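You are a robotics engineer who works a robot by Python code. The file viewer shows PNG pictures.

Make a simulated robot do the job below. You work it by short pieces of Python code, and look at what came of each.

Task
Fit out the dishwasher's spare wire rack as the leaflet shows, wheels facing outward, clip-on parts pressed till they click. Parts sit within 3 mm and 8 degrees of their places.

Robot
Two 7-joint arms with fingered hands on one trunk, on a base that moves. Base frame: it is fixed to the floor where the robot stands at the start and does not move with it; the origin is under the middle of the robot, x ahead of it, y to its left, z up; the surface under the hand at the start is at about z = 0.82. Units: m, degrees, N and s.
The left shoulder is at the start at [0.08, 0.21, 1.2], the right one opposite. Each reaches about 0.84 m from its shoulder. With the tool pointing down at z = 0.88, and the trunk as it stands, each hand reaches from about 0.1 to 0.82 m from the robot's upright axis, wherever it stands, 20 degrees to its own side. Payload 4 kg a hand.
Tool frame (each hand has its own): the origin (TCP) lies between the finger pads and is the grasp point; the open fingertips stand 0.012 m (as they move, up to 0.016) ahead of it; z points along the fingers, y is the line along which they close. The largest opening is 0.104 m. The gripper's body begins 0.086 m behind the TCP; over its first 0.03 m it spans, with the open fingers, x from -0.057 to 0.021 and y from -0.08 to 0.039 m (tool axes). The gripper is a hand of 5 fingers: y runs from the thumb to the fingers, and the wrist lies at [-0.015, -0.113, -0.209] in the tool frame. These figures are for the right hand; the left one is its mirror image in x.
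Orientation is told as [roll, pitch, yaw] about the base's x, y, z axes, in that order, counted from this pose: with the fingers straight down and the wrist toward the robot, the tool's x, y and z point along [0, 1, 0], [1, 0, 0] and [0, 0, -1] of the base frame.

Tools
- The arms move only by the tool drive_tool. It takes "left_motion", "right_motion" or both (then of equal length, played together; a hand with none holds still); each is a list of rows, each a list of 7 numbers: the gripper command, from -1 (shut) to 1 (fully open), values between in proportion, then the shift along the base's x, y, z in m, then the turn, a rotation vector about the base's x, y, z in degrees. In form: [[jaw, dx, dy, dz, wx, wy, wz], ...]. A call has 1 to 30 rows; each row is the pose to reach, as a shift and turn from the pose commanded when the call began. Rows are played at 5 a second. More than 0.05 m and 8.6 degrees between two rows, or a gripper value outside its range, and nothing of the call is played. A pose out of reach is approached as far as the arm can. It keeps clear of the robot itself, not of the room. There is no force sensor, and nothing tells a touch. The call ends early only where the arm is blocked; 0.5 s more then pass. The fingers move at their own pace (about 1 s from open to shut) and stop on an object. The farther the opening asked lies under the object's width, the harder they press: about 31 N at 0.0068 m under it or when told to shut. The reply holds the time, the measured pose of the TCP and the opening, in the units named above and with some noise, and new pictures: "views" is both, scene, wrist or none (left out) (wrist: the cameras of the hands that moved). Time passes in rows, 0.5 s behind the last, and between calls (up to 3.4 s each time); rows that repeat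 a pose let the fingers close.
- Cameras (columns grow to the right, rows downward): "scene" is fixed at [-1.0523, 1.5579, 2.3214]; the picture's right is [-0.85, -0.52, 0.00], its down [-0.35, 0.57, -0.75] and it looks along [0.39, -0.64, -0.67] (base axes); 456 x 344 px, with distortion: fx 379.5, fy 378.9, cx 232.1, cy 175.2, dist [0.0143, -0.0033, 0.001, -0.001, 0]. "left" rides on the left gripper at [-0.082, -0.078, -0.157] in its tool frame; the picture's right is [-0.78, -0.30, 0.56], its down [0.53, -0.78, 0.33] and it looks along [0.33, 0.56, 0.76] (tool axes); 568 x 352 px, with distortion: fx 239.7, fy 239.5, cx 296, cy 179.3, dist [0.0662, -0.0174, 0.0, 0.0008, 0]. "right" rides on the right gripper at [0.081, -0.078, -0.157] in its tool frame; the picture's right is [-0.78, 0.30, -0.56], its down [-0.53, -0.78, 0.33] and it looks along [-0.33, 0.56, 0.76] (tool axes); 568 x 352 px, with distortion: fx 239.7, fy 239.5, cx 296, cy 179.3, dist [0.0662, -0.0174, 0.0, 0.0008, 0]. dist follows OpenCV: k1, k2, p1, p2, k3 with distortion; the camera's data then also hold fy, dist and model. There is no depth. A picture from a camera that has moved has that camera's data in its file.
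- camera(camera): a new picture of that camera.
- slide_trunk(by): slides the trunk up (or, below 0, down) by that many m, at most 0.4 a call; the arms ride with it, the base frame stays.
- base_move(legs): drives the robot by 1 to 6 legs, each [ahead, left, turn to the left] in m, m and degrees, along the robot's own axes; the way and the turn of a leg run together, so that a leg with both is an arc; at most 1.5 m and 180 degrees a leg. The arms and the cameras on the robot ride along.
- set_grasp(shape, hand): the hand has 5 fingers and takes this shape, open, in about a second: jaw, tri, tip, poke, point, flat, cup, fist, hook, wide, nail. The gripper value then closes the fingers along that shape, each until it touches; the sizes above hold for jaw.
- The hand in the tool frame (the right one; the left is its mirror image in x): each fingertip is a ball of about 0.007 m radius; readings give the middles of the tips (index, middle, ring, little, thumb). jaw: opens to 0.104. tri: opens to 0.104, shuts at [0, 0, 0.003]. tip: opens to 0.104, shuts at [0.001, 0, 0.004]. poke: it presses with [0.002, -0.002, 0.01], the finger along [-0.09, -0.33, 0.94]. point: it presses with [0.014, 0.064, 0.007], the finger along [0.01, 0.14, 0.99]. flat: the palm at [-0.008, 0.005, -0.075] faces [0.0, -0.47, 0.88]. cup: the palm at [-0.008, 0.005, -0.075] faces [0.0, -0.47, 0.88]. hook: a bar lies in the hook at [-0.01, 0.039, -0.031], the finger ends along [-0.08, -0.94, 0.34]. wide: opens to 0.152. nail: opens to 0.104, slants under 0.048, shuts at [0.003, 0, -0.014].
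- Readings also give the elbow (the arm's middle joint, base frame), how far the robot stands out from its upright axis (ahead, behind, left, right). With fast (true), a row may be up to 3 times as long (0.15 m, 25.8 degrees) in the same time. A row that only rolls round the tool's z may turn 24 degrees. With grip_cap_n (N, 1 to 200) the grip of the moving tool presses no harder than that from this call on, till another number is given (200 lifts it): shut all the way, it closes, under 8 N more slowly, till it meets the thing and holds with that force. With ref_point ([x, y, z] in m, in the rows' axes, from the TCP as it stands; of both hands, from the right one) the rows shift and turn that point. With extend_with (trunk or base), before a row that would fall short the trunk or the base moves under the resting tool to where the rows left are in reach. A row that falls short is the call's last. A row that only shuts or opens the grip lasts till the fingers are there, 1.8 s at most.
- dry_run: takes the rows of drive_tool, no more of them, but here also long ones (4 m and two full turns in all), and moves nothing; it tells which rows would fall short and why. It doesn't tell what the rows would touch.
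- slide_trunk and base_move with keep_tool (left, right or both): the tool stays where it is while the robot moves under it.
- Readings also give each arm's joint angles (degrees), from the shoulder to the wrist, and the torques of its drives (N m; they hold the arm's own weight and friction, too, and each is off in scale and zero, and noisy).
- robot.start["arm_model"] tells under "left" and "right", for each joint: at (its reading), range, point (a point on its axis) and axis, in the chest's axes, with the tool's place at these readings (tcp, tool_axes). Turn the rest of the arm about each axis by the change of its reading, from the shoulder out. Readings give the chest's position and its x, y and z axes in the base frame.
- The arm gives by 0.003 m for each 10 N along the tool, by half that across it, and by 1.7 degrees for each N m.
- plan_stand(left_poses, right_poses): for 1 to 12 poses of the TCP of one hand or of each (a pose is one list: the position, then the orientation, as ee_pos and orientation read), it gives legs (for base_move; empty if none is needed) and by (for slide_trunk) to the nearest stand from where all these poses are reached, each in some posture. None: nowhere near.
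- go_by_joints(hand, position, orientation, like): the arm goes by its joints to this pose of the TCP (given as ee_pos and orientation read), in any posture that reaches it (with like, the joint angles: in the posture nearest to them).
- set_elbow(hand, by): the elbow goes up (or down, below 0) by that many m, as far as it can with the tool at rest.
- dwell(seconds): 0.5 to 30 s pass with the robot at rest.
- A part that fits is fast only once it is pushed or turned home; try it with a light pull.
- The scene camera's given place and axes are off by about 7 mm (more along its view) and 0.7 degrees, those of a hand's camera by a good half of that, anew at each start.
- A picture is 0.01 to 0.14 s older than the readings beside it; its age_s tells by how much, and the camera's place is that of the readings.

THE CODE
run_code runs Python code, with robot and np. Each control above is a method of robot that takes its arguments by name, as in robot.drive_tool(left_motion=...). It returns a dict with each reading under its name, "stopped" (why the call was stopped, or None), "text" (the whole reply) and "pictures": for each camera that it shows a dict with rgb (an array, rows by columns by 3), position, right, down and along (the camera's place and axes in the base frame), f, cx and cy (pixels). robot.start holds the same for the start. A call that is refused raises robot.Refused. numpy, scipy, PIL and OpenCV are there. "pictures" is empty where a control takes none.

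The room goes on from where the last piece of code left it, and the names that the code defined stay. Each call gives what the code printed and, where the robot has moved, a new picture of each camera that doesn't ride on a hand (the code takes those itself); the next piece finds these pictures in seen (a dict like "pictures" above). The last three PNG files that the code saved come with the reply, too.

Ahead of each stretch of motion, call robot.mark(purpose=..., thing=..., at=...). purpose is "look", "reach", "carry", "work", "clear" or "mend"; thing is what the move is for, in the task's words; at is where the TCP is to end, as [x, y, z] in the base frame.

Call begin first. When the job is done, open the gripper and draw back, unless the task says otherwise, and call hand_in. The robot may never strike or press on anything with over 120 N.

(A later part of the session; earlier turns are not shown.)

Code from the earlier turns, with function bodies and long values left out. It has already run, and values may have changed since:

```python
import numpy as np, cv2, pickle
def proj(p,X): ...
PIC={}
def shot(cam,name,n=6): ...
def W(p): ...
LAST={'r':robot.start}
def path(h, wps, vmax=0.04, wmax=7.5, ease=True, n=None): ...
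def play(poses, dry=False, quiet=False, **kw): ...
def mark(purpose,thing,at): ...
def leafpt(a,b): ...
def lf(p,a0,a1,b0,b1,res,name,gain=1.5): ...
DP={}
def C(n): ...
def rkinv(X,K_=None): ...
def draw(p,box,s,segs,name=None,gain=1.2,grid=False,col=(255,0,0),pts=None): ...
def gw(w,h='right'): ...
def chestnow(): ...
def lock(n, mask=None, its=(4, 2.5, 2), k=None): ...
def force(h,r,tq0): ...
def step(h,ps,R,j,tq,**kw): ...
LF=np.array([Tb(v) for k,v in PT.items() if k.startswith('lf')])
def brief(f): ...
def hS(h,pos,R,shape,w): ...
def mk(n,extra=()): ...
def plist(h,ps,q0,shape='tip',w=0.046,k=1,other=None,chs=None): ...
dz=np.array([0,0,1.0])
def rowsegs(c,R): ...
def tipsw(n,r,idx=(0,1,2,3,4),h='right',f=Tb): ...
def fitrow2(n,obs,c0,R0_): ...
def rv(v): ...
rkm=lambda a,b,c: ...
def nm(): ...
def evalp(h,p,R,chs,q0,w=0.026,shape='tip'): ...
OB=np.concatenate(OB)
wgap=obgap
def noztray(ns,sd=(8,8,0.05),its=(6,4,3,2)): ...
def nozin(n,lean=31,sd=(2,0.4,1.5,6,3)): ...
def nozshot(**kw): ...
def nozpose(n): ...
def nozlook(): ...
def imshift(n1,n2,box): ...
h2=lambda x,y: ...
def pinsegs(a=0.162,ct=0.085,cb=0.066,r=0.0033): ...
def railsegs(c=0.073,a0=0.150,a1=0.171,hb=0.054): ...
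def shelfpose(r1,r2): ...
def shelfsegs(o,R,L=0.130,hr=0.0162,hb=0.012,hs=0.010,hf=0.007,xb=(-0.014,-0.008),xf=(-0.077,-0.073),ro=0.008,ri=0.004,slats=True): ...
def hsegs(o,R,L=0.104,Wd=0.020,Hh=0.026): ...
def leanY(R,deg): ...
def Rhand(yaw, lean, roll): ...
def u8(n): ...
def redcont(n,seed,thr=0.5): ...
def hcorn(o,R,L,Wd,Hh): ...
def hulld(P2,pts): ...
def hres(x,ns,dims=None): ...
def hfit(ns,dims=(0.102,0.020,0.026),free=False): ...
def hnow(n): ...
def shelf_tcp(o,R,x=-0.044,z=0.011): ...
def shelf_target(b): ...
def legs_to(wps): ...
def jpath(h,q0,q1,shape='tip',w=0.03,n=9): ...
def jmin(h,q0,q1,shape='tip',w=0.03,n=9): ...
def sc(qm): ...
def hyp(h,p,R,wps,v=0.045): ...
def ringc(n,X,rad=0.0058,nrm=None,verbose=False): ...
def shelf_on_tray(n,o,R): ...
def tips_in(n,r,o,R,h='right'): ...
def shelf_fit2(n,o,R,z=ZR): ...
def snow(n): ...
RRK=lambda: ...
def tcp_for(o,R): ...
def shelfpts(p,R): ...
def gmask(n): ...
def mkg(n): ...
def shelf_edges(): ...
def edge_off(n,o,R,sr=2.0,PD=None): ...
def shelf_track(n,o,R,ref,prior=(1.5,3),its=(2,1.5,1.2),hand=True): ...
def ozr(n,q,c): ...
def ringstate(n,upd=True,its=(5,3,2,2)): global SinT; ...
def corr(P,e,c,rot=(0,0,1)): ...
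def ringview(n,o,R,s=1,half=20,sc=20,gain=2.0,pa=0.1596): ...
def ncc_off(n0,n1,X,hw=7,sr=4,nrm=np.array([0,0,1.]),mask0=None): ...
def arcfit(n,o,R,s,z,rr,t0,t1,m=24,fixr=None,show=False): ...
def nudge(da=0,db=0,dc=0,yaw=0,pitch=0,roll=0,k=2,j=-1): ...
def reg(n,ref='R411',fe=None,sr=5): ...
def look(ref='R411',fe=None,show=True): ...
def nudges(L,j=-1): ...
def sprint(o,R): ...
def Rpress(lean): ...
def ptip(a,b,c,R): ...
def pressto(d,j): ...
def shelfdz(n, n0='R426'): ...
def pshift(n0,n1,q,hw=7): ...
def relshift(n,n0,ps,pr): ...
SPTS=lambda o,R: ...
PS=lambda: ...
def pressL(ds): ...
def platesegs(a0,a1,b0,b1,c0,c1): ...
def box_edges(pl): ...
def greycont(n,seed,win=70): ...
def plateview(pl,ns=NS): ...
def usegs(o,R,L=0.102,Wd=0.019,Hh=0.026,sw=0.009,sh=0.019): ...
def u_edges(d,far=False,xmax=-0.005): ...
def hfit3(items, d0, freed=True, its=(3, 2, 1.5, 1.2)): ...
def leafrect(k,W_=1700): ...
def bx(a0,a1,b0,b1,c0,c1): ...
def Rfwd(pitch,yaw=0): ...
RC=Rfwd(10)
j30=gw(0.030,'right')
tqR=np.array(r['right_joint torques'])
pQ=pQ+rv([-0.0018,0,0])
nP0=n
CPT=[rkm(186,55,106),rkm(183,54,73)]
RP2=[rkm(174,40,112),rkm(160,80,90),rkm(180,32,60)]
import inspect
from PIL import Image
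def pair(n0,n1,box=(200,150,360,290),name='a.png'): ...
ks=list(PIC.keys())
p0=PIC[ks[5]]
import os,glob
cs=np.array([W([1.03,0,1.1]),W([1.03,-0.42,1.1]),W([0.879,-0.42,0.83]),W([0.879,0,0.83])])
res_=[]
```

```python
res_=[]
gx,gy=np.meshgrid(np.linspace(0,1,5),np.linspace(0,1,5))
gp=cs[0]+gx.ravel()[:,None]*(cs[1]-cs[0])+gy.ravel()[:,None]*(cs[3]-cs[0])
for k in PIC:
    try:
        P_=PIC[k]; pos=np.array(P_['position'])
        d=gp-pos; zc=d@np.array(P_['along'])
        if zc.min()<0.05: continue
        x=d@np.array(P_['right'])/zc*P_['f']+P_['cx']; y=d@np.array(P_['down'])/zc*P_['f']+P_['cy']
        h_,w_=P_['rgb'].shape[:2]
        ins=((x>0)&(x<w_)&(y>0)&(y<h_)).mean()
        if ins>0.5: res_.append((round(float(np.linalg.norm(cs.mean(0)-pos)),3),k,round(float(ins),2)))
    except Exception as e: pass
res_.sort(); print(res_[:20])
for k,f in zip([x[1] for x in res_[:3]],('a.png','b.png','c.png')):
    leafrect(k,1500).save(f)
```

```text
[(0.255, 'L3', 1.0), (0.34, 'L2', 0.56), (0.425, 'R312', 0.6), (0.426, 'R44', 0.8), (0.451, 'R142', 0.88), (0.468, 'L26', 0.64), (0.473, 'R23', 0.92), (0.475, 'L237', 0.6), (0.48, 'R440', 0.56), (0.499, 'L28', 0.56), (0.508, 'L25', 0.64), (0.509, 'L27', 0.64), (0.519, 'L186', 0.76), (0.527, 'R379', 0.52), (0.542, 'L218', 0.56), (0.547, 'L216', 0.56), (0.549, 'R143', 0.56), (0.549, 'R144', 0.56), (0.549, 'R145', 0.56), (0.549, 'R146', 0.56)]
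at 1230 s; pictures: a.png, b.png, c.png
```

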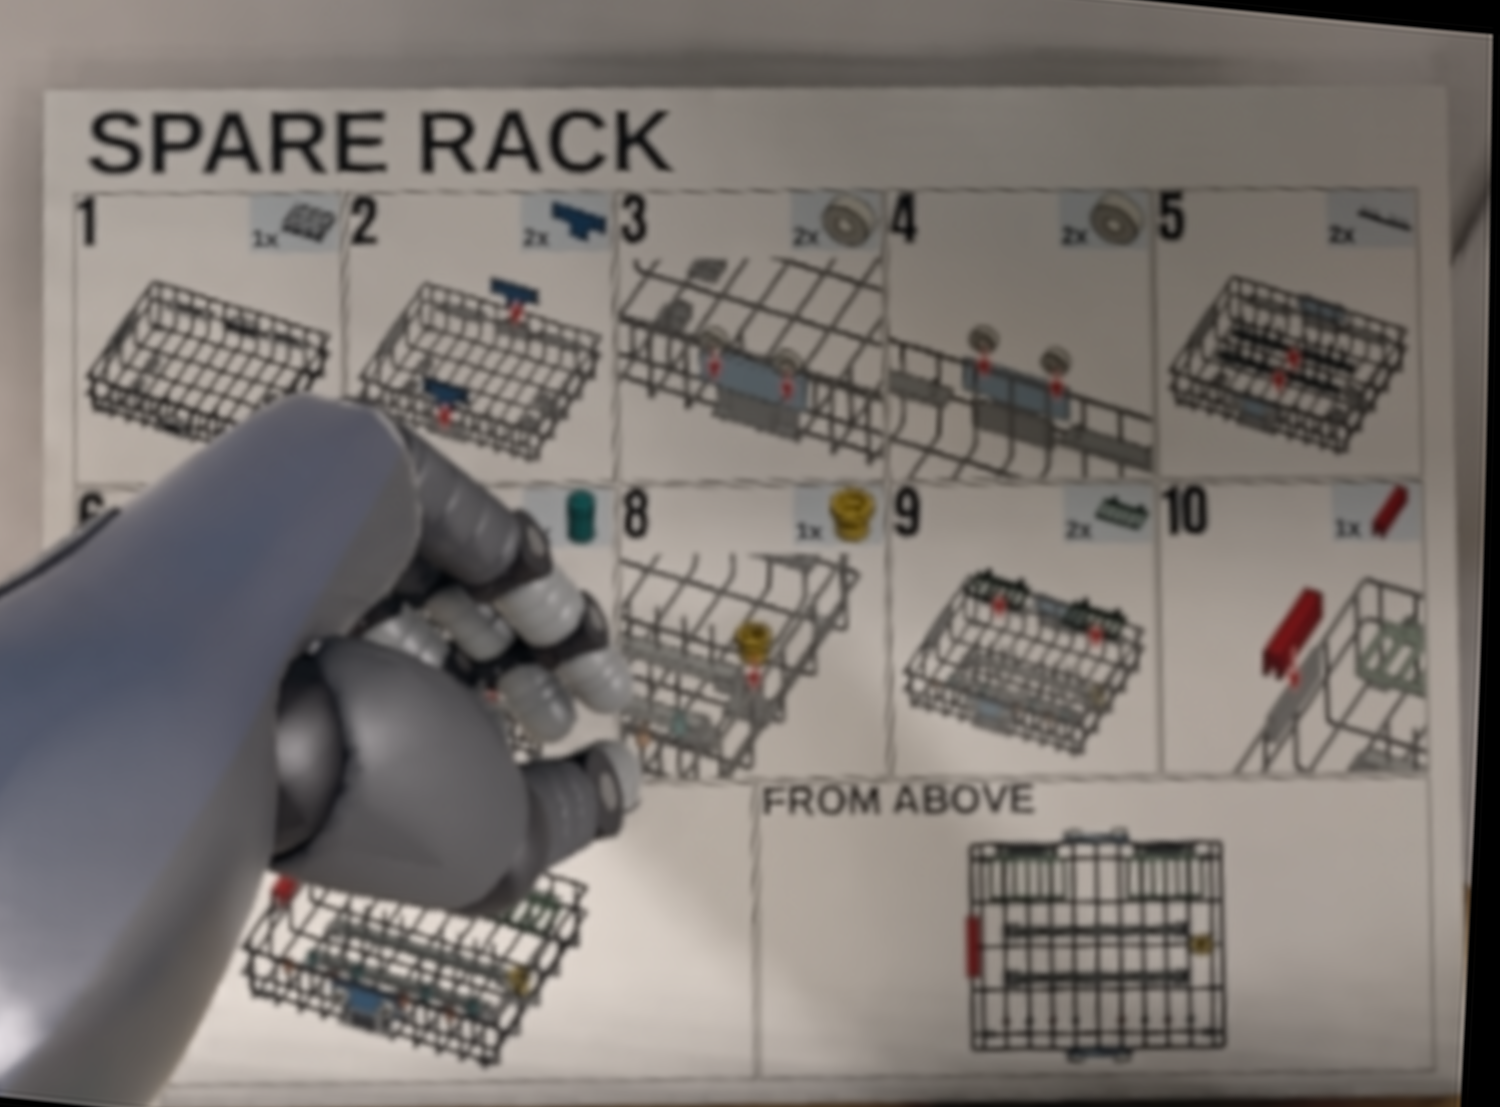

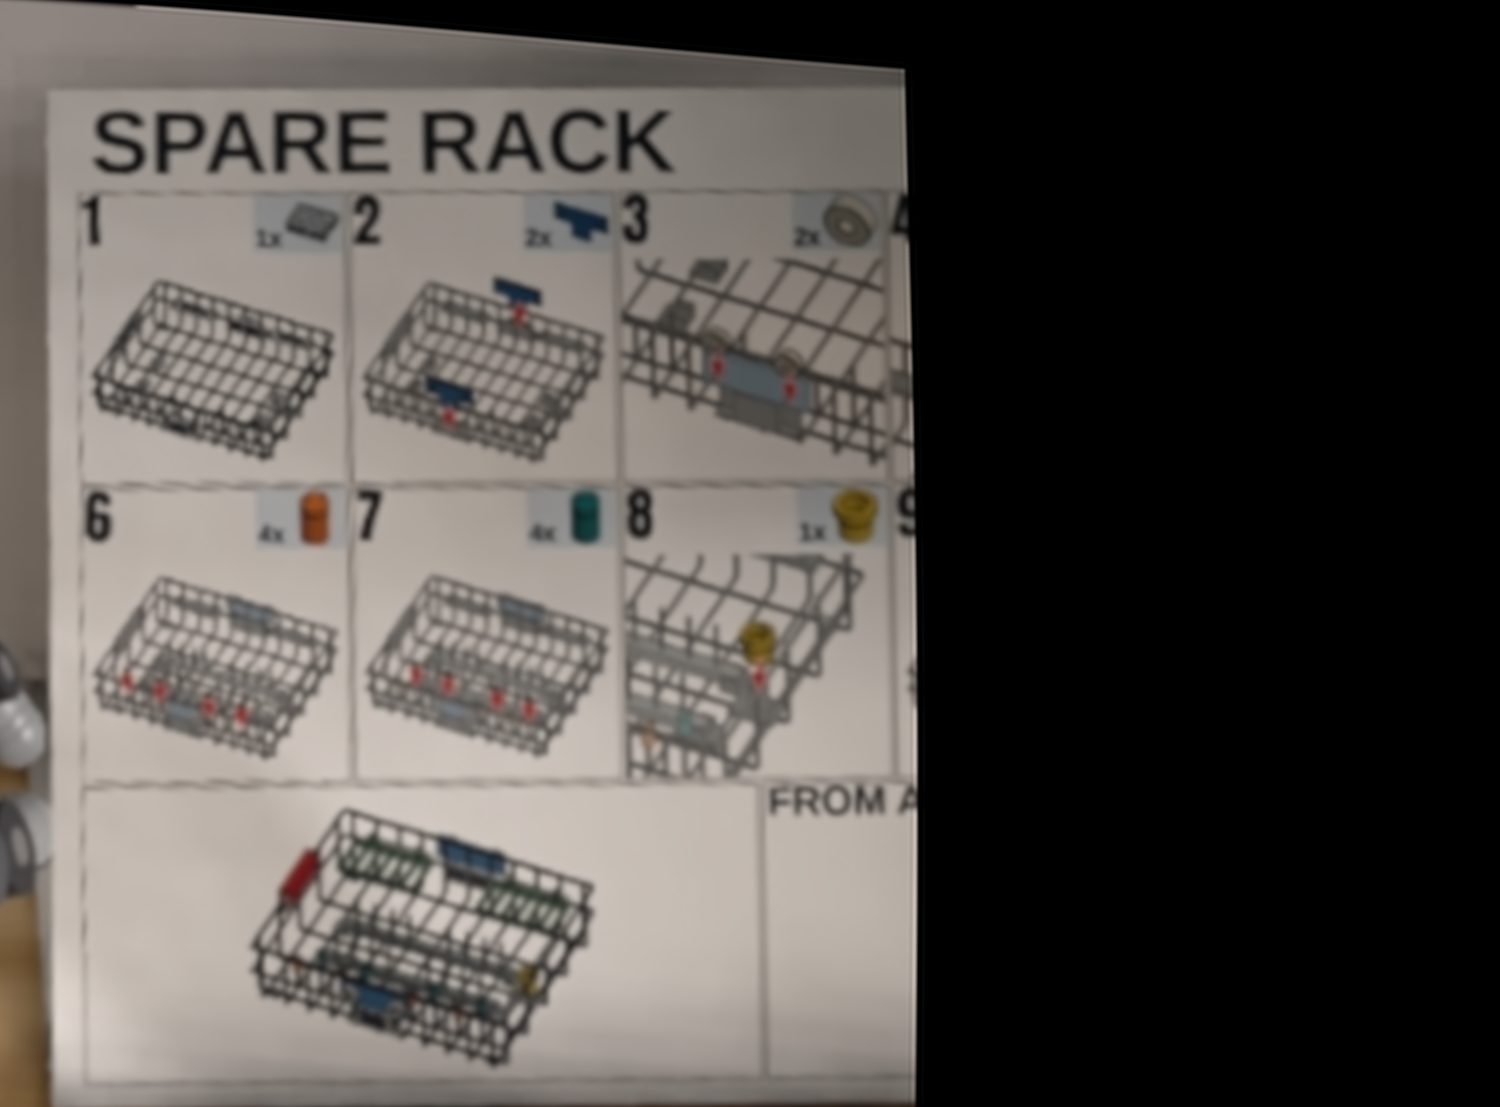

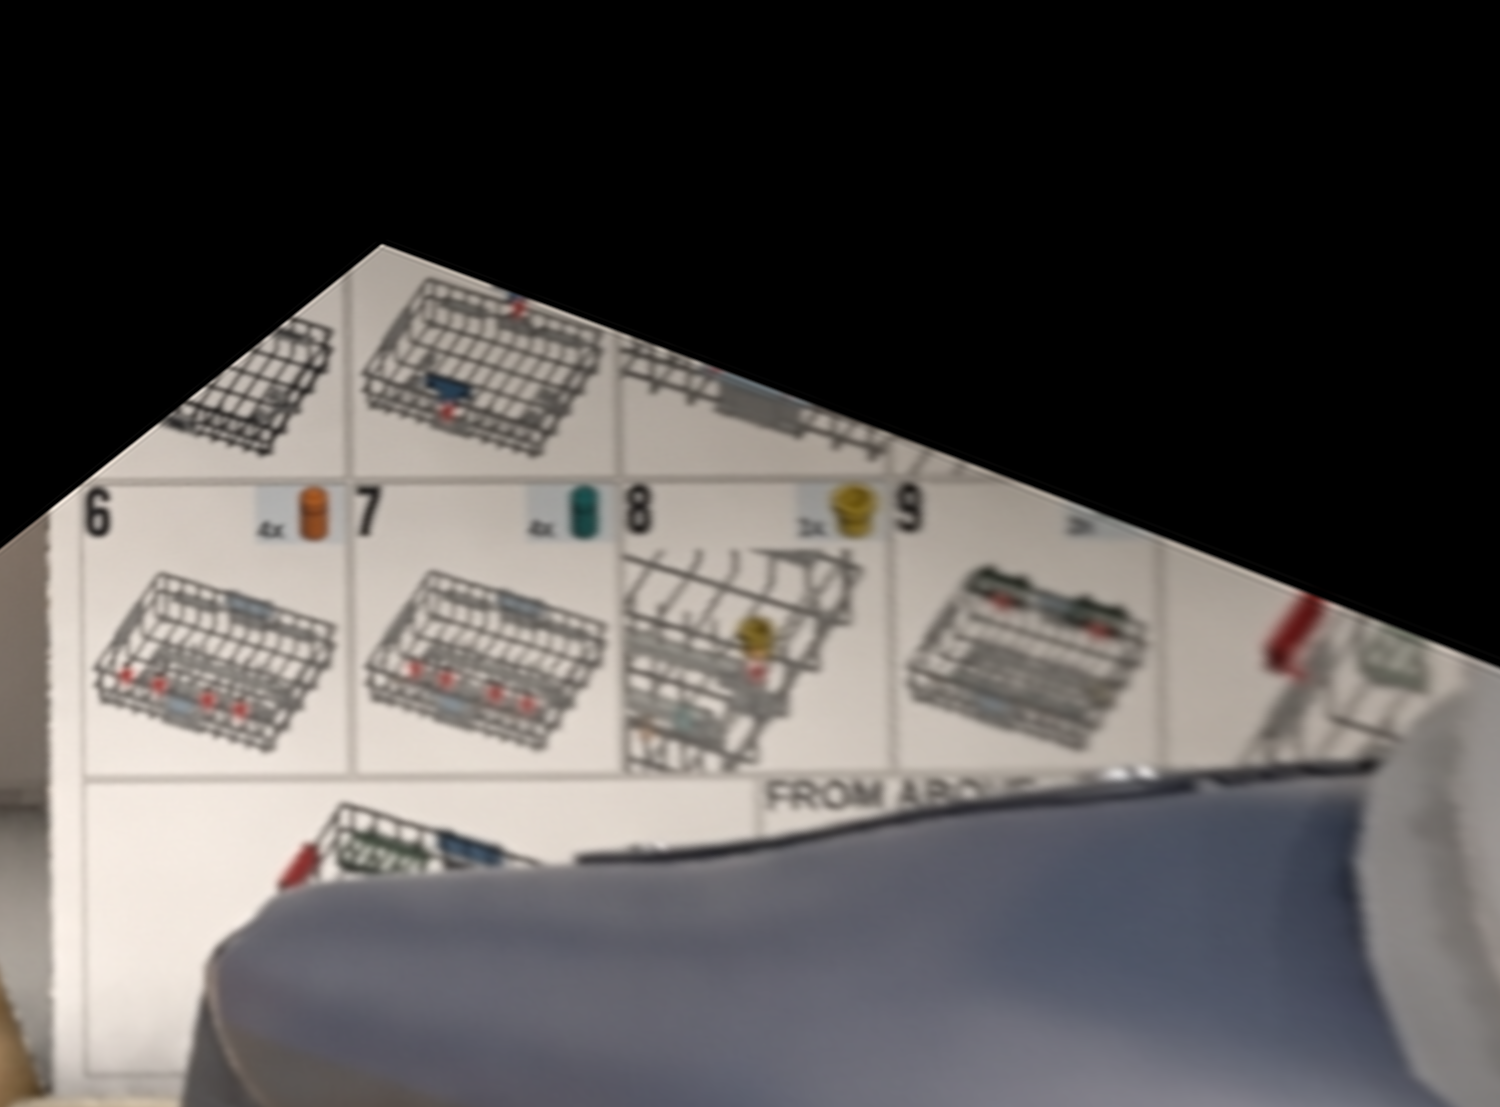

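```python
mark('work','wheel carrier (press home)',pQ-dz*0.002)
r=step('right',[pQ+dz*0.004,pQ-dz*0.002,pQ-dz*0.009,pQ-dz*0.016,pQ-dz*0.022,pQ-dz*0.026],RC,-1,tqR,grip_cap_n=200)
nB=nm(); shot('right',nB,3); print(nB)
relshift(nB,'R471',CPT,RP2)
d=0.026
for i in range(3):
    F=force('right',r,tqR)
    act=rkinv(np.array(r['right_ee_pos']))[2]
    if F[2]>35 or act<0.084: break
    d+=0.005
    r=step('right',[pQ-dz*(d-0.0025),pQ-dz*d],RC,-1,tqR)
n=nm(); shot('right',n,3); print(n,d)
relshift(n,nB,CPT,RP2)
pair(nB,n)
```

```text
cmd [184.4  16.   66.8] act [184.6  15.9  90.3] F [-5.4 -1.  23.7] w 0.0 0.0129 None
R477
   shelf [[1.8, -1.0], [1.2, -0.1]] rack [[1.8, -1.0], [2.2, -0.7], [1.7, -0.6]]
cmd [184.4  16.   61.8] act [183.6  16.1  88.1] F [-6.3  0.3 26.1] w 0.0 0.0129 None
cmd [184.4  16.   56.8] act [183.8  17.2  83.9] F [-6.5  0.8 26.6] w 0.0 0.0129 None
R478 0.036
   shelf [[4.9, -4.6], [2.9, -3.2]] rack [[4.9, -3.6], [4.1, -4.3], [3.8, -2.4]]
at 1233 s; pictures: scene, a.png
```

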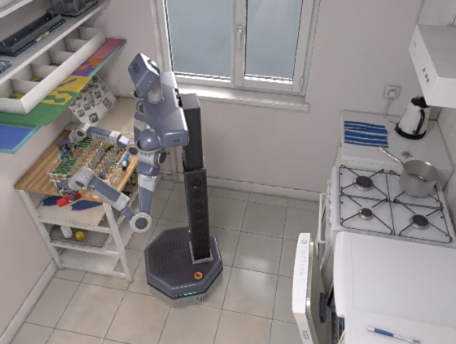

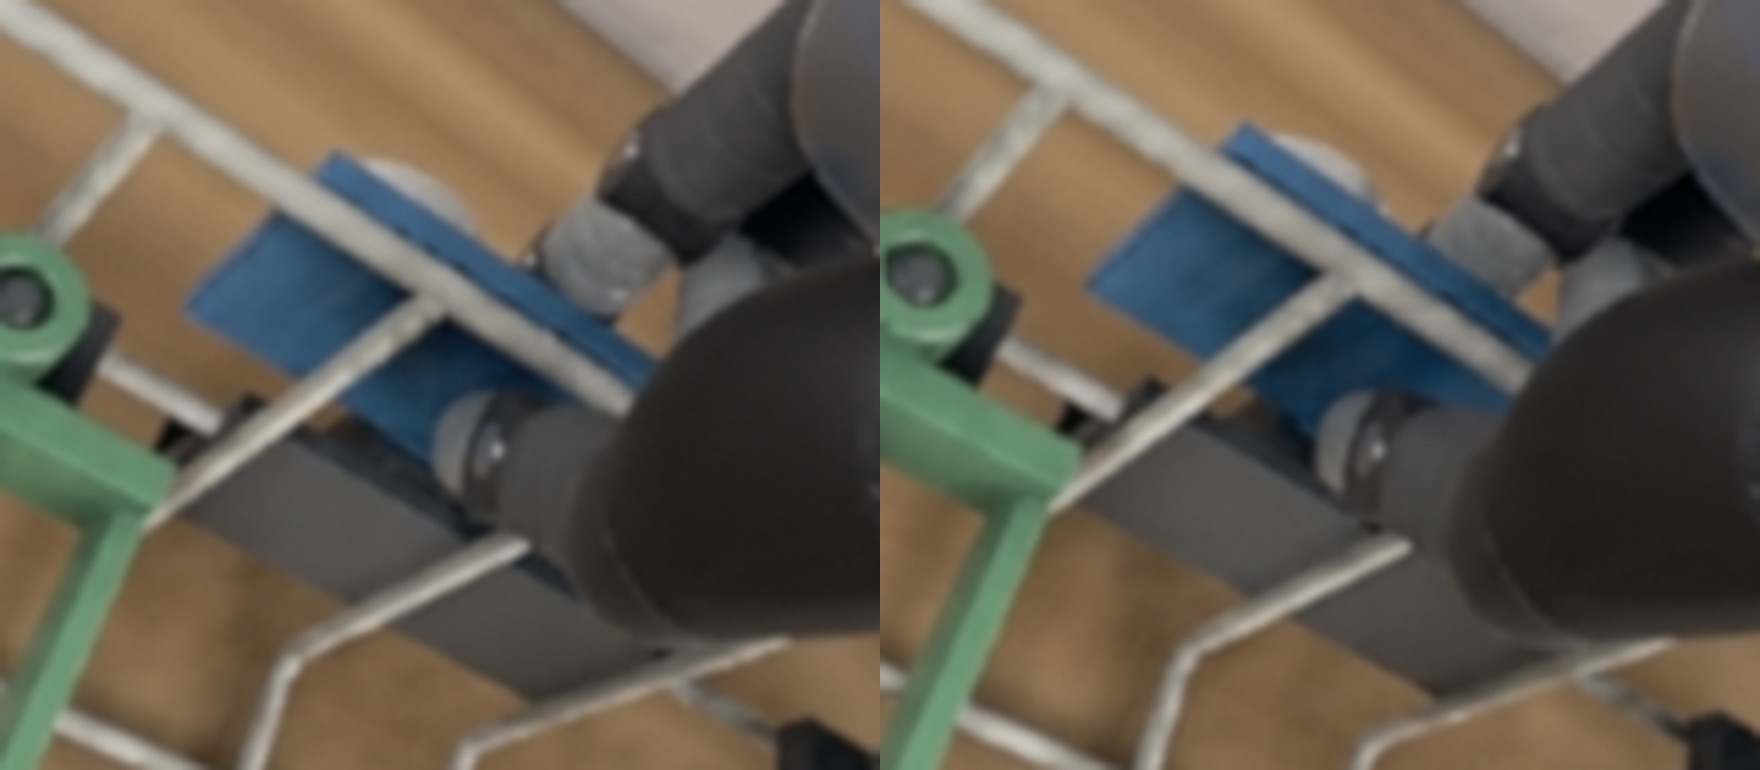

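```python
pQ2=pQ-dz*0.009
mark('work','wheel carrier (light pull)',pQ2+dz*0.003)
r=step('right',[pQ-dz*0.028,pQ-dz*0.020,pQ-dz*0.014,pQ2-dz*0.003],RC,-1,tqR)
r=step('right',[pQ2-dz*0.002,pQ2-dz*0.002],RC,-1,tqR,grip_cap_n=4)
nA=nm(); shot('right',nA,3); print(nA)
for d in (0.001,0.0035):
    r=step('right',[pQ2+dz*d],RC,-1,tqR)
    n=nm(); shot('right',n,3); print(n)
    relshift(n,nA,CPT,RP2)
    if force('right',r,tqR)[2]<-3.5: break
pair(nA,n)
```

```text
cmd [184.4  16.   80.8] act [183.5  16.   85.4] F [-3.   0.1  2.7] w 0.0 0.0129 None
cmd [184.4  16.   81.8] act [184.   16.   85.8] F [-1.9  0.1  3.7] w 0.0 0.0129 None
R479
cmd [184.4  16.   84.8] act [183.   15.3  85.1] F [-1.1  0.9  2.1] w 0.0 0.0129 None
R480
   shelf [[0.3, 0.1], [-0.1, -0.2]] rack [[-0.2, -0.1], [-0.2, -0.2], [-0.3, -0.1]]
cmd [184.4  16.   87.3] act [185.   14.9  86.7] F [-0.2  0.7 -1.3] w 0.0 0.0129 None
R481
   shelf [[-0.2, 1.6], [-0.6, 0.3]] rack [[-2.2, 0.6], [-2.3, 0.6], [-1.8, 0.1]]
at 1237 s; pictures: scene, a.png
```

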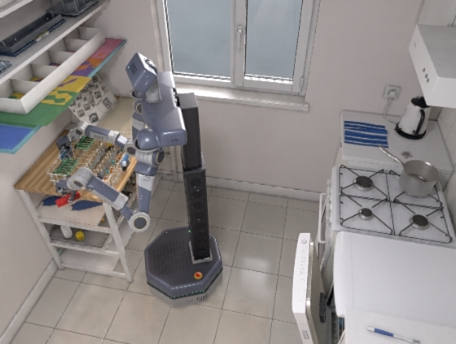

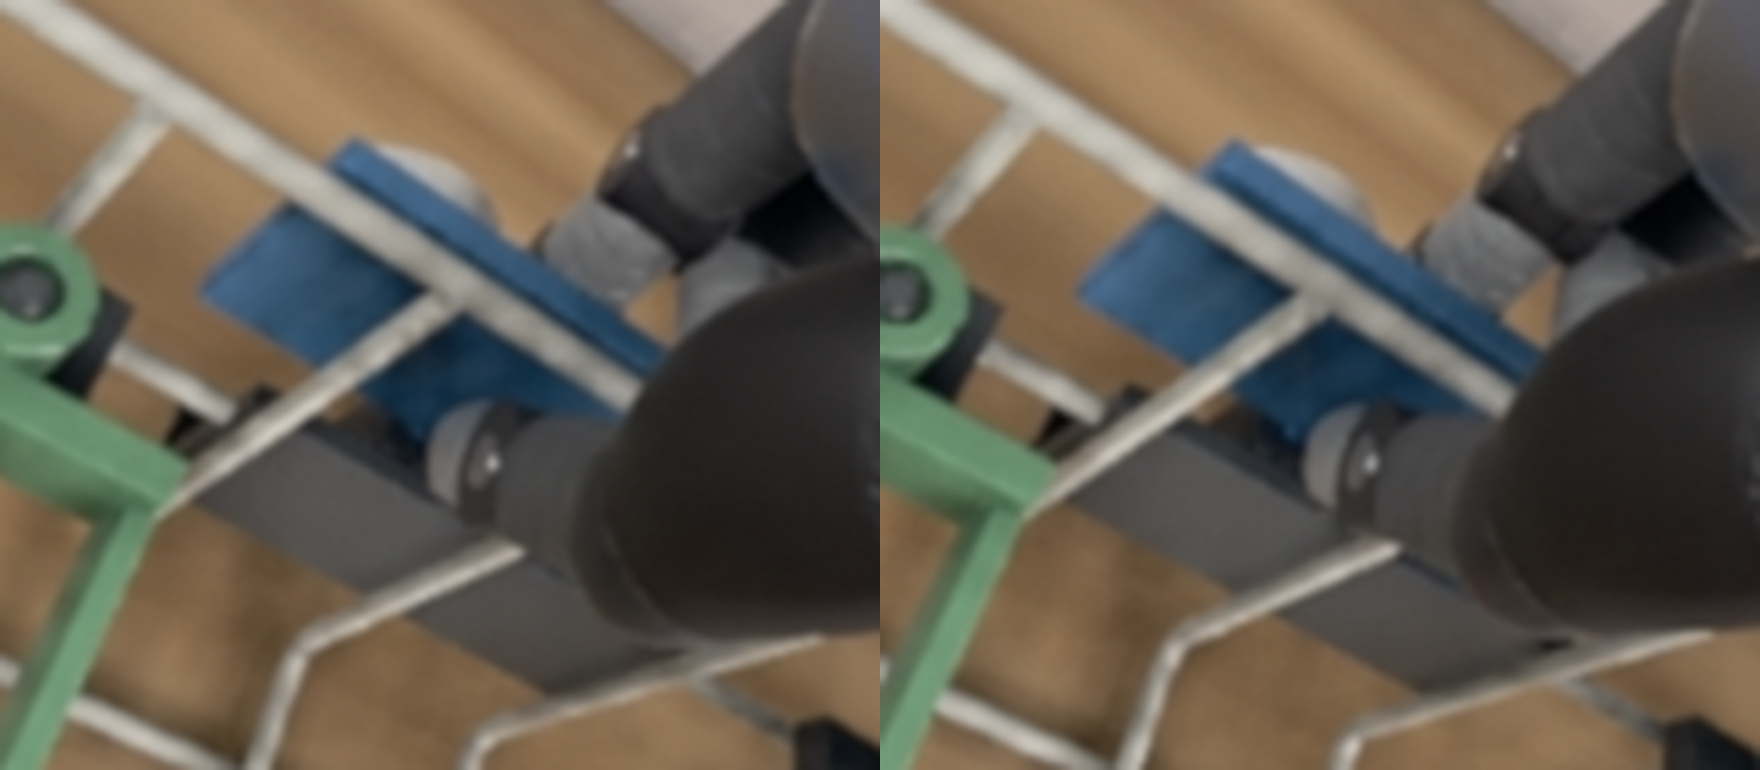

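```python
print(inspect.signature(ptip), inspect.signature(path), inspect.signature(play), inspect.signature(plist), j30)
chs=chestnow() if callable(chestnow) else None
print(chs)
q0=np.array(LAST['r']['right_joint angles']); print(q0)
for pit in (10,0,-10):
    R_=Rfwd(pit)
    for (a,b,c) in ((26,35,100),(26,35,73),(-54,35,73),(-54,-35,73),(26,-35,73)):
        p=ptip(a,b,c,R_)
        print(pit,(a,b,c),evalp('right',p,R_,chs,q0,0.026,'tip'))
```

```text
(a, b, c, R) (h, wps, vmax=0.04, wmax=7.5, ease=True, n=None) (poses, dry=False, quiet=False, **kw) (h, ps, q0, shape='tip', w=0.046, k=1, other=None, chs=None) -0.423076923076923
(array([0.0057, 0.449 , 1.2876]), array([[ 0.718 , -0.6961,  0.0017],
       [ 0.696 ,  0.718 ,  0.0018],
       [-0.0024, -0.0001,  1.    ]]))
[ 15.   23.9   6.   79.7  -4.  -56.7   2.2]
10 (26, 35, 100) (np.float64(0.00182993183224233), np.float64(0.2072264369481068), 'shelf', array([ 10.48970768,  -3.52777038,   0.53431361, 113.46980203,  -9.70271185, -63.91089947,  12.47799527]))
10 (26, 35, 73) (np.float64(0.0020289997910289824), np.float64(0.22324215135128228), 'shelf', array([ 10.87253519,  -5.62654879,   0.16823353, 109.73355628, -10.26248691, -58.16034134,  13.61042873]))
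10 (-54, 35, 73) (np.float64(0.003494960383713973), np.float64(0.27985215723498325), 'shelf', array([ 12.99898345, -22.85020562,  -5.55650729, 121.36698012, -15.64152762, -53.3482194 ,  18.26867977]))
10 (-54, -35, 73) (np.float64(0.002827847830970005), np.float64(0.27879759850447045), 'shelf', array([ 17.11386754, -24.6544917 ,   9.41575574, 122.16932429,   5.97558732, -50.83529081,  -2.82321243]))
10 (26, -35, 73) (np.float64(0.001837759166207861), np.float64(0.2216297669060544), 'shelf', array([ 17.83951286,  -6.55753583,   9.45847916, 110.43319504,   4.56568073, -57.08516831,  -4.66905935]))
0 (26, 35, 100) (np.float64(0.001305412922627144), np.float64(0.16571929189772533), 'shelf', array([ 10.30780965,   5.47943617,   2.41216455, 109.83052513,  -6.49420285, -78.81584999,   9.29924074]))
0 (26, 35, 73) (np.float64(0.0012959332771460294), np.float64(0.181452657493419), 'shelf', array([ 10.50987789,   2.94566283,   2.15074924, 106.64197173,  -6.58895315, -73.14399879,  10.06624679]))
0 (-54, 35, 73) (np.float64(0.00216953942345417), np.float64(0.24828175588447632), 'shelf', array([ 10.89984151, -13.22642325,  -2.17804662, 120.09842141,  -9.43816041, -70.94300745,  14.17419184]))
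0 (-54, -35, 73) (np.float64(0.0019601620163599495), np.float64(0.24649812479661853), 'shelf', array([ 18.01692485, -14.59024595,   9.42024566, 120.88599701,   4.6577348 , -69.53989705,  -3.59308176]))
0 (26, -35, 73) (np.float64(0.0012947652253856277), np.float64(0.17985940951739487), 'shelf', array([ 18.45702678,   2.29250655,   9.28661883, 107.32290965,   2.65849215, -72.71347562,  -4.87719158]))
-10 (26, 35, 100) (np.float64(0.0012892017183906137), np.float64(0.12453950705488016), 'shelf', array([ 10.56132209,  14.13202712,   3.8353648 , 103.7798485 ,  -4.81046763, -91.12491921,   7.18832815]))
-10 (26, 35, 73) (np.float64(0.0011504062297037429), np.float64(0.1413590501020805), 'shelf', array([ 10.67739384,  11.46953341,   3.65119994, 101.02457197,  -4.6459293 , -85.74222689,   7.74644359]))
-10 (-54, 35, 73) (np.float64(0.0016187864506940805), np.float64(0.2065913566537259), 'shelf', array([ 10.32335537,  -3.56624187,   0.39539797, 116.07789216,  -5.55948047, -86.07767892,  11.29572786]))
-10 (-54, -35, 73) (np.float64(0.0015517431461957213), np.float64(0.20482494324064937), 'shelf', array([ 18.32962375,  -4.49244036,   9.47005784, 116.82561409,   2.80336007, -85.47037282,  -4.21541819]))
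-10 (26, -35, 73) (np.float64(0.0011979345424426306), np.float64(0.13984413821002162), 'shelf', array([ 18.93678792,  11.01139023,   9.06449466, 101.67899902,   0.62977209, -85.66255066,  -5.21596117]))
at 1237 s; pictures: none, as the robot has not moved
```

```python
for pit in (10,0):
    R_=Rfwd(pit)
    for (a,b,c) in ((26,35,73),(-54,35,73),(-54,-35,73),(26,-35,73)):
        p=ptip(a,b,c,R_)
        print(pit,(a,b,c),wgap(hS('right',p,R_,'tip',0.026),excl=(a/1000,b/1000)))
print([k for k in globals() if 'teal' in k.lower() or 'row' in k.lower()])
Ob=np.array(OB); print(Ob.shape)
m=(np.abs(Ob[:,0]+0.054)<0.01)&(Ob[:,2]>0.07)&(np.abs(Ob[:,1])<0.15)
print(np.unique(np.round(Ob[m][:,[0,1,3]]*1000,1),axis=0))
```

```text
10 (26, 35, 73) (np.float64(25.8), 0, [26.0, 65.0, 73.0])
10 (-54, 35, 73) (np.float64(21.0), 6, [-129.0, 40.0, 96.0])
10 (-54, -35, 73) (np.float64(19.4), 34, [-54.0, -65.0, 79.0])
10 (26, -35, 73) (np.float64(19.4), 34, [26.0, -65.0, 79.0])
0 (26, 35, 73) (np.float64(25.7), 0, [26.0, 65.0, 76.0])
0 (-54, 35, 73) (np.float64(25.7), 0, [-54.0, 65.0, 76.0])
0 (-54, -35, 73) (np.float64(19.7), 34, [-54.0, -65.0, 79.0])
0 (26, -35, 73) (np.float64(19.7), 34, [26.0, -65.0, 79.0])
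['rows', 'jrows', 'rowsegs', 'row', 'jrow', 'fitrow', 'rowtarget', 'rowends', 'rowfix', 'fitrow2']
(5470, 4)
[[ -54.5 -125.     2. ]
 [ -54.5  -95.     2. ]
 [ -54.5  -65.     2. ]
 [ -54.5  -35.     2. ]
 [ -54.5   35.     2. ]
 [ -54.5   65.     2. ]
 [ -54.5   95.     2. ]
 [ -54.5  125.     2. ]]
at 1237 s; pictures: none, as the robot has not moved
```

```python
mark('clear','wheel carrier',rkm(184,16,138))
r=play({'right':[(pQ2-dz*0.001,RC,-1),(pQ2-dz*0.004,RC,-1),(pQ2-dz*0.002,RC,j30),(pQ2,RC,j30),(pQ2+dz*0.002,RC,j30)]},grip_cap_n=4)
print(r['right_grip_width'])
nC=nm(); shot('right',nC,3)
pH=ptip(26,35,100,RC)
mark('reach','tine row',pH)
j20=gw(0.022,'right')
wps=[(rkm(183,16,112),RC,j30),(rkm(180,17,138),RC,j30),(rkm(140,22,146),RC,j30),(rkm(50,33,122),RC,j20),(pH,RC,j20)]
lst=path('right',wps,vmax=0.035)
print([wgap(hS('right',p,R,'tip',0.03))[0] for p,R,j in lst])
```

```text
t 1238.1 stopped None base [0.0034, 0.4464, 43.9] chest [0.0039, 0.4489, 1.2879]
  right uvz [0.8496 0.3211 0.9086] ori [ 0.  -9.9  1.7] err [-0.  -0.6  2.4] [-0.   0.1  0. ] w 0.0293 elb [0.416 0.286 1.005] 
    q [14.9, 24.0, 6.0, 79.5, -4.1, -56.3, 2.3] tq [0.74, 10.13, -1.19, 3.03, -0.21, 0.14, 0.18]
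0.0293
[np.float64(6.3), np.float64(13.1), np.float64(21.5), np.float64(32.3), np.float64(53.0), np.float64(36.5), np.float64(20.6), np.float64(19.4)]
at 1238 s; pictures: scene
```

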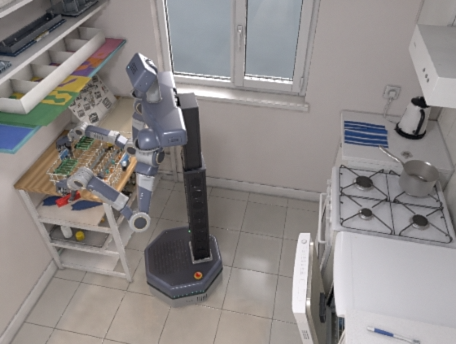

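```python
print([np.round(rkinv(p)*1000).tolist() for p,R,j in lst])
r=play({'right':lst})
n=nm(); shot('right',n,3); print(n)
DP[n]=DP[nP0].copy()
print(lock(n,mk(n),its=(5,3,2,2)))
print(tipsw(n,r,(0,4),h='right',f=rkinv))
A=Image.fromarray(u8(nC)).crop((200,150,360,290)).resize((880,770),Image.LANCZOS); A.save('b.png')
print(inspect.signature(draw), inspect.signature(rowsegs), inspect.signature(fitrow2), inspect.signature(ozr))
Image.fromarray(u8(n)).resize((1704,1056),Image.LANCZOS).save('a.png')
```

```text
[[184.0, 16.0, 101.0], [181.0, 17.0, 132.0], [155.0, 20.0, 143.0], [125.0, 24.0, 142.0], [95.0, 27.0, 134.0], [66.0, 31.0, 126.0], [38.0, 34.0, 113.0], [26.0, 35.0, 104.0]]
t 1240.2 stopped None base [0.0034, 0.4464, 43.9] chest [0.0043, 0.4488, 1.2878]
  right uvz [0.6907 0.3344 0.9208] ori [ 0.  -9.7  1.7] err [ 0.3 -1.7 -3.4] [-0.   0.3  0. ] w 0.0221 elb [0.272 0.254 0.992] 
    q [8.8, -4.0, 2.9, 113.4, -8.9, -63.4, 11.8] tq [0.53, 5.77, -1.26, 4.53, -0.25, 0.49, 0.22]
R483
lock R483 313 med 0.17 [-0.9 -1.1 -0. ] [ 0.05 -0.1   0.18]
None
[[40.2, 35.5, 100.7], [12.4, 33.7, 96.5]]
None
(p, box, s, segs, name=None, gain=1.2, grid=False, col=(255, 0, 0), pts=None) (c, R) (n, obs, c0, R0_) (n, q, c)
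at 1240 s; pictures: scene, b.png, a.png
```

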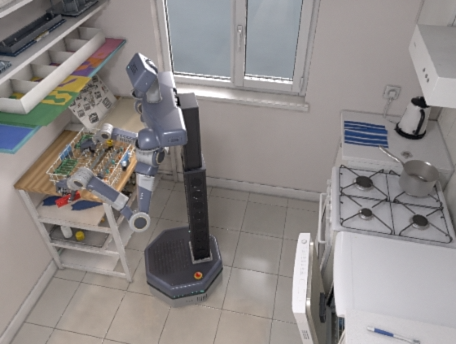

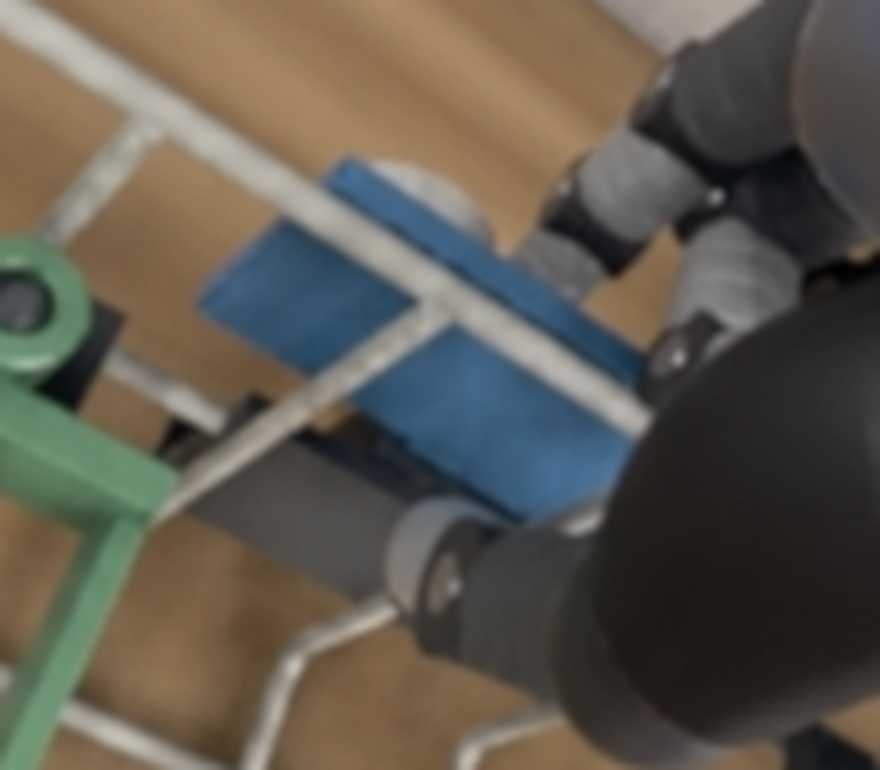

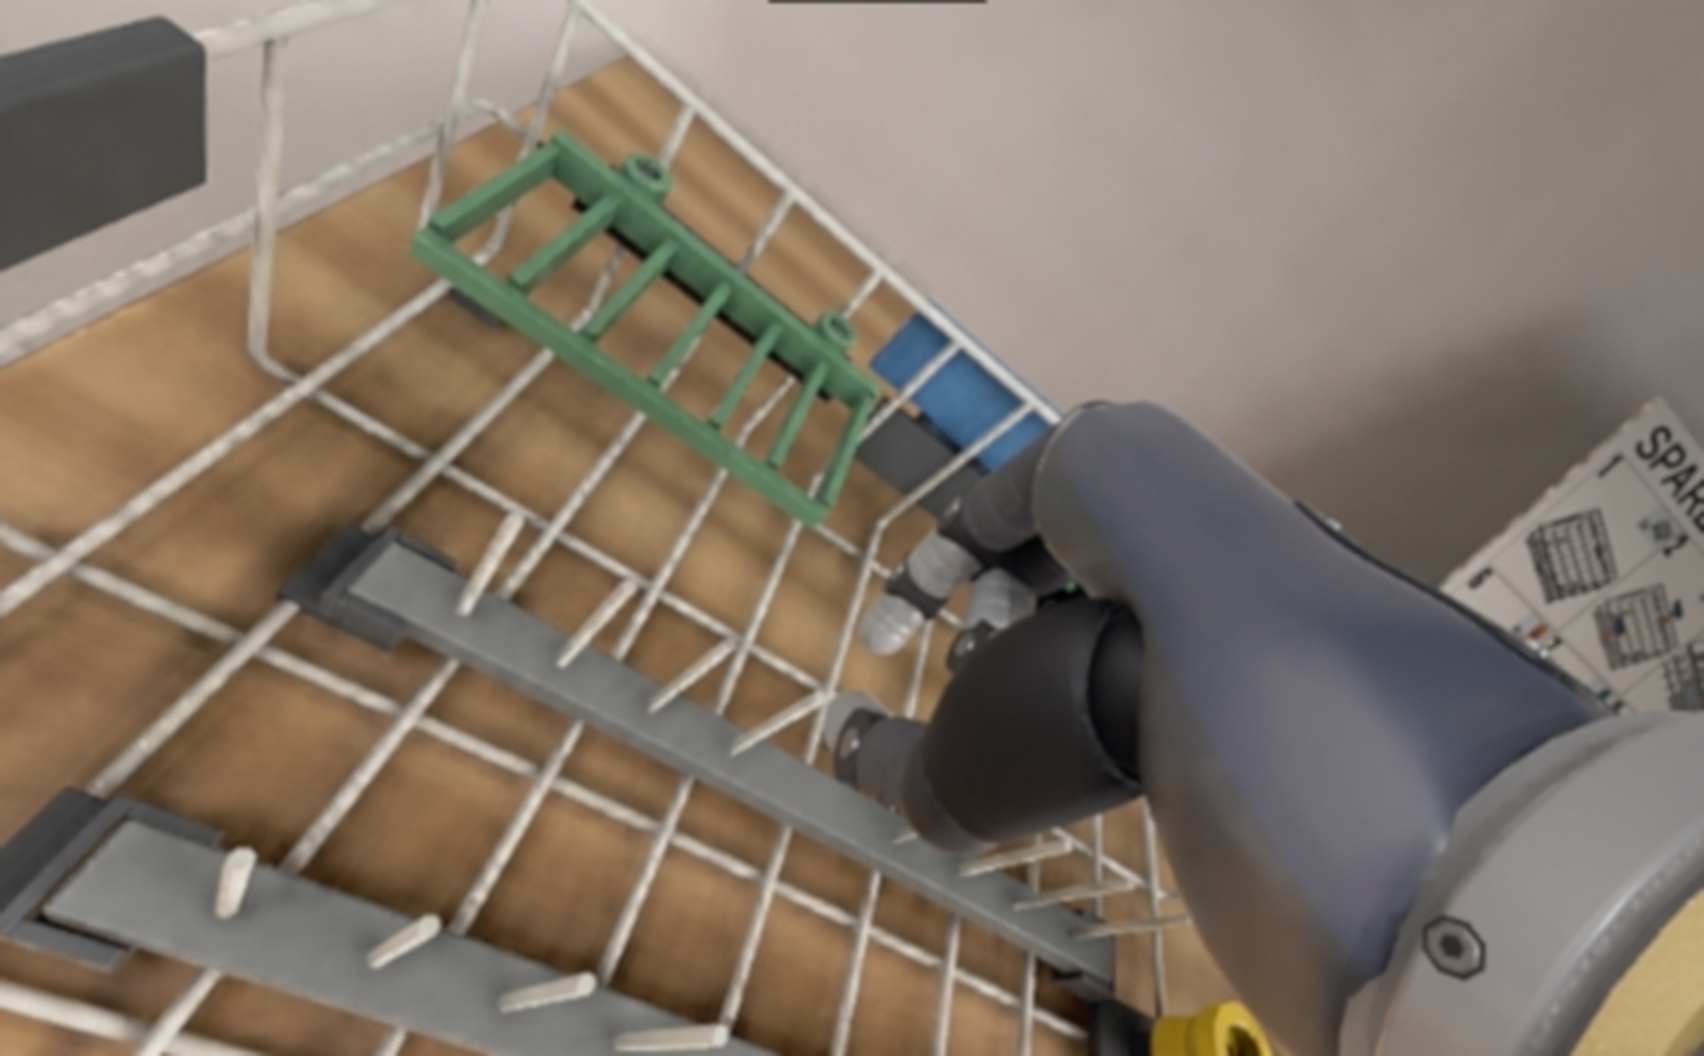

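```python
segs=[]
for a in (26,-54.5):
    for b in (-125,-95,-65,-35,35,65,95,125):
        segs.append((rkm(a,b,27),rkm(a,b,83)))
draw(C(n),(100,150,400,352),5,segs,'a.png',col=(255,0,0))
```

```text
at 1240 s; pictures: a.png
```

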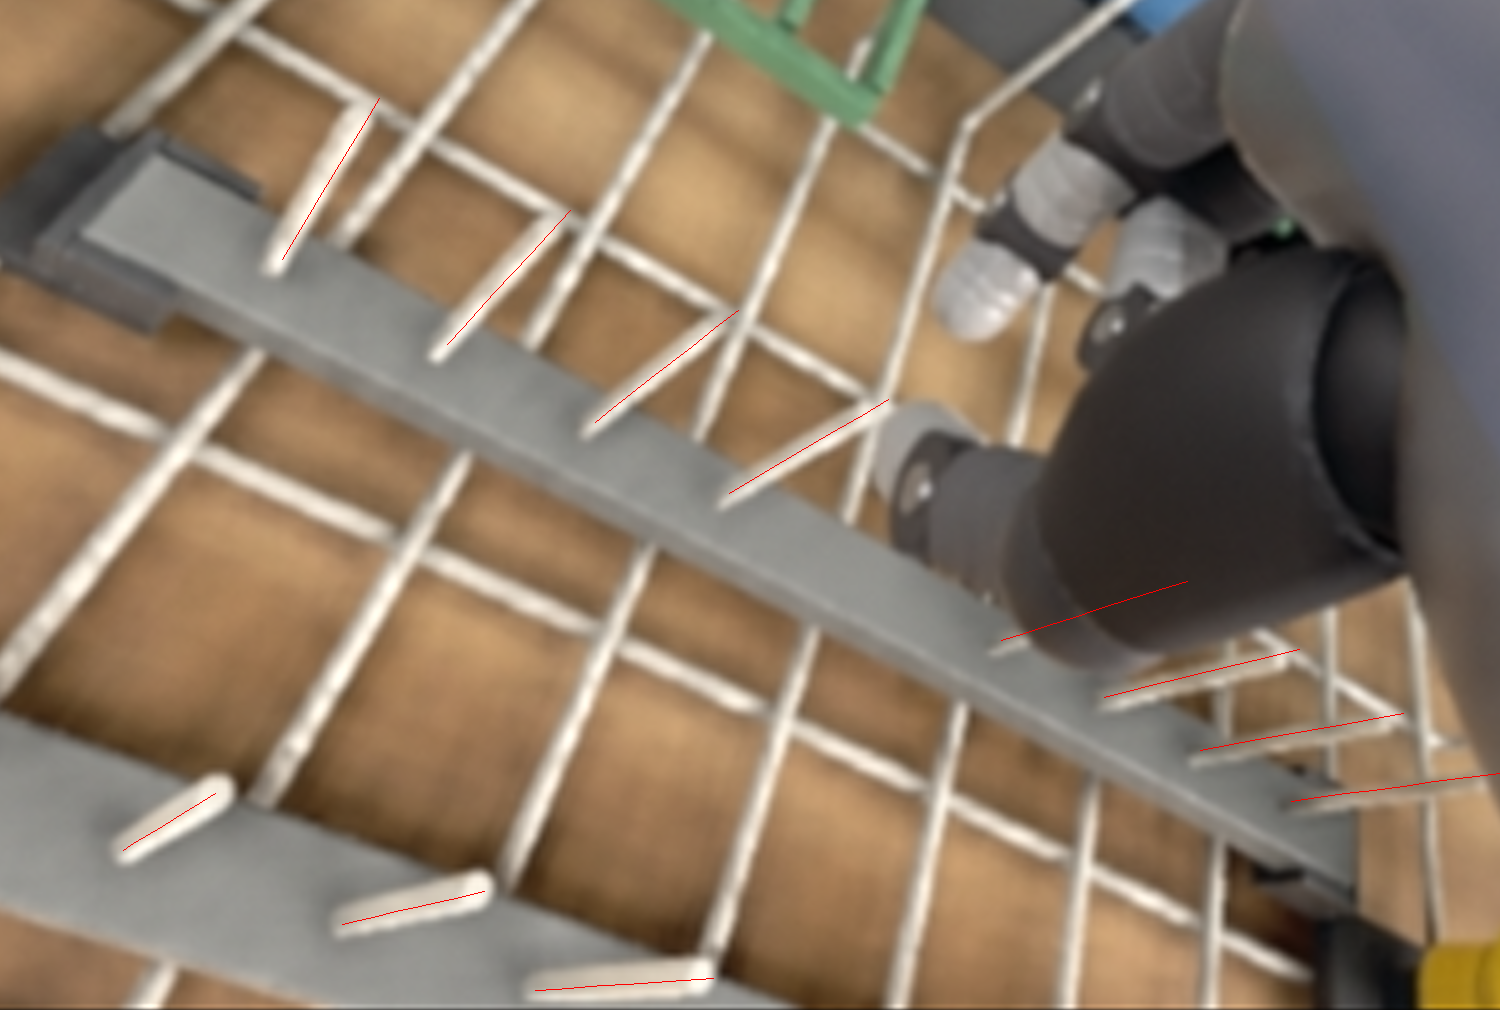

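```python
pT=pH+rv([-0.0005,0.001,-0.027])
mark('work','tine row (light pull)',pT)
r=play({'right':[(pH-dz*0.012,RC,j20),(pT+dz*0.003,RC,j20),(pT,RC,j20)]},grip_cap_n=3,quiet=True)
tqT=np.array(r['right_joint torques'])
nF=nm(); shot('right',nF,3)
r=play({'right':[(pT,RC,-1),(pT,RC,-1)]},grip_cap_n=3)
nA=nm(); shot('right',nA,3); print(nA, force('right',r,tqT))
DP[nA]=DP[n].copy(); lock(nA,mk(nA),its=(5,3,2,2)); tipsw(nA,r,(0,4),h='right',f=rkinv)
pair(nF,nA,box=(80,140,330,352))
```

```text
t 1242.6 stopped None base [0.0034, 0.4464, 43.9] chest [0.0044, 0.4485, 1.2878]
  right uvz [0.6917 0.3352 0.8962] ori [ 0.  -9.7  1.7] err [ 1.7 -1.8 -1. ] [-0.   0.3  0. ] w 0.0001 elb [0.266 0.25  0.993] 
    q [8.8, -6.0, 2.9, 110.0, -9.3, -58.1, 12.9] tq [0.45, 5.48, -1.6, 4.55, 0.1, 0.6, 0.19]
R485 [ 0.2 -1.6  0.1]
lock R485 313 med 0.16 [ 0.2 -0.8 -1.3] [-0.04 -0.05  0.16]
[[35.0, 34.9, 71.4], [21.6, 33.3, 71.3]]
at 1243 s; pictures: scene, a.png
```

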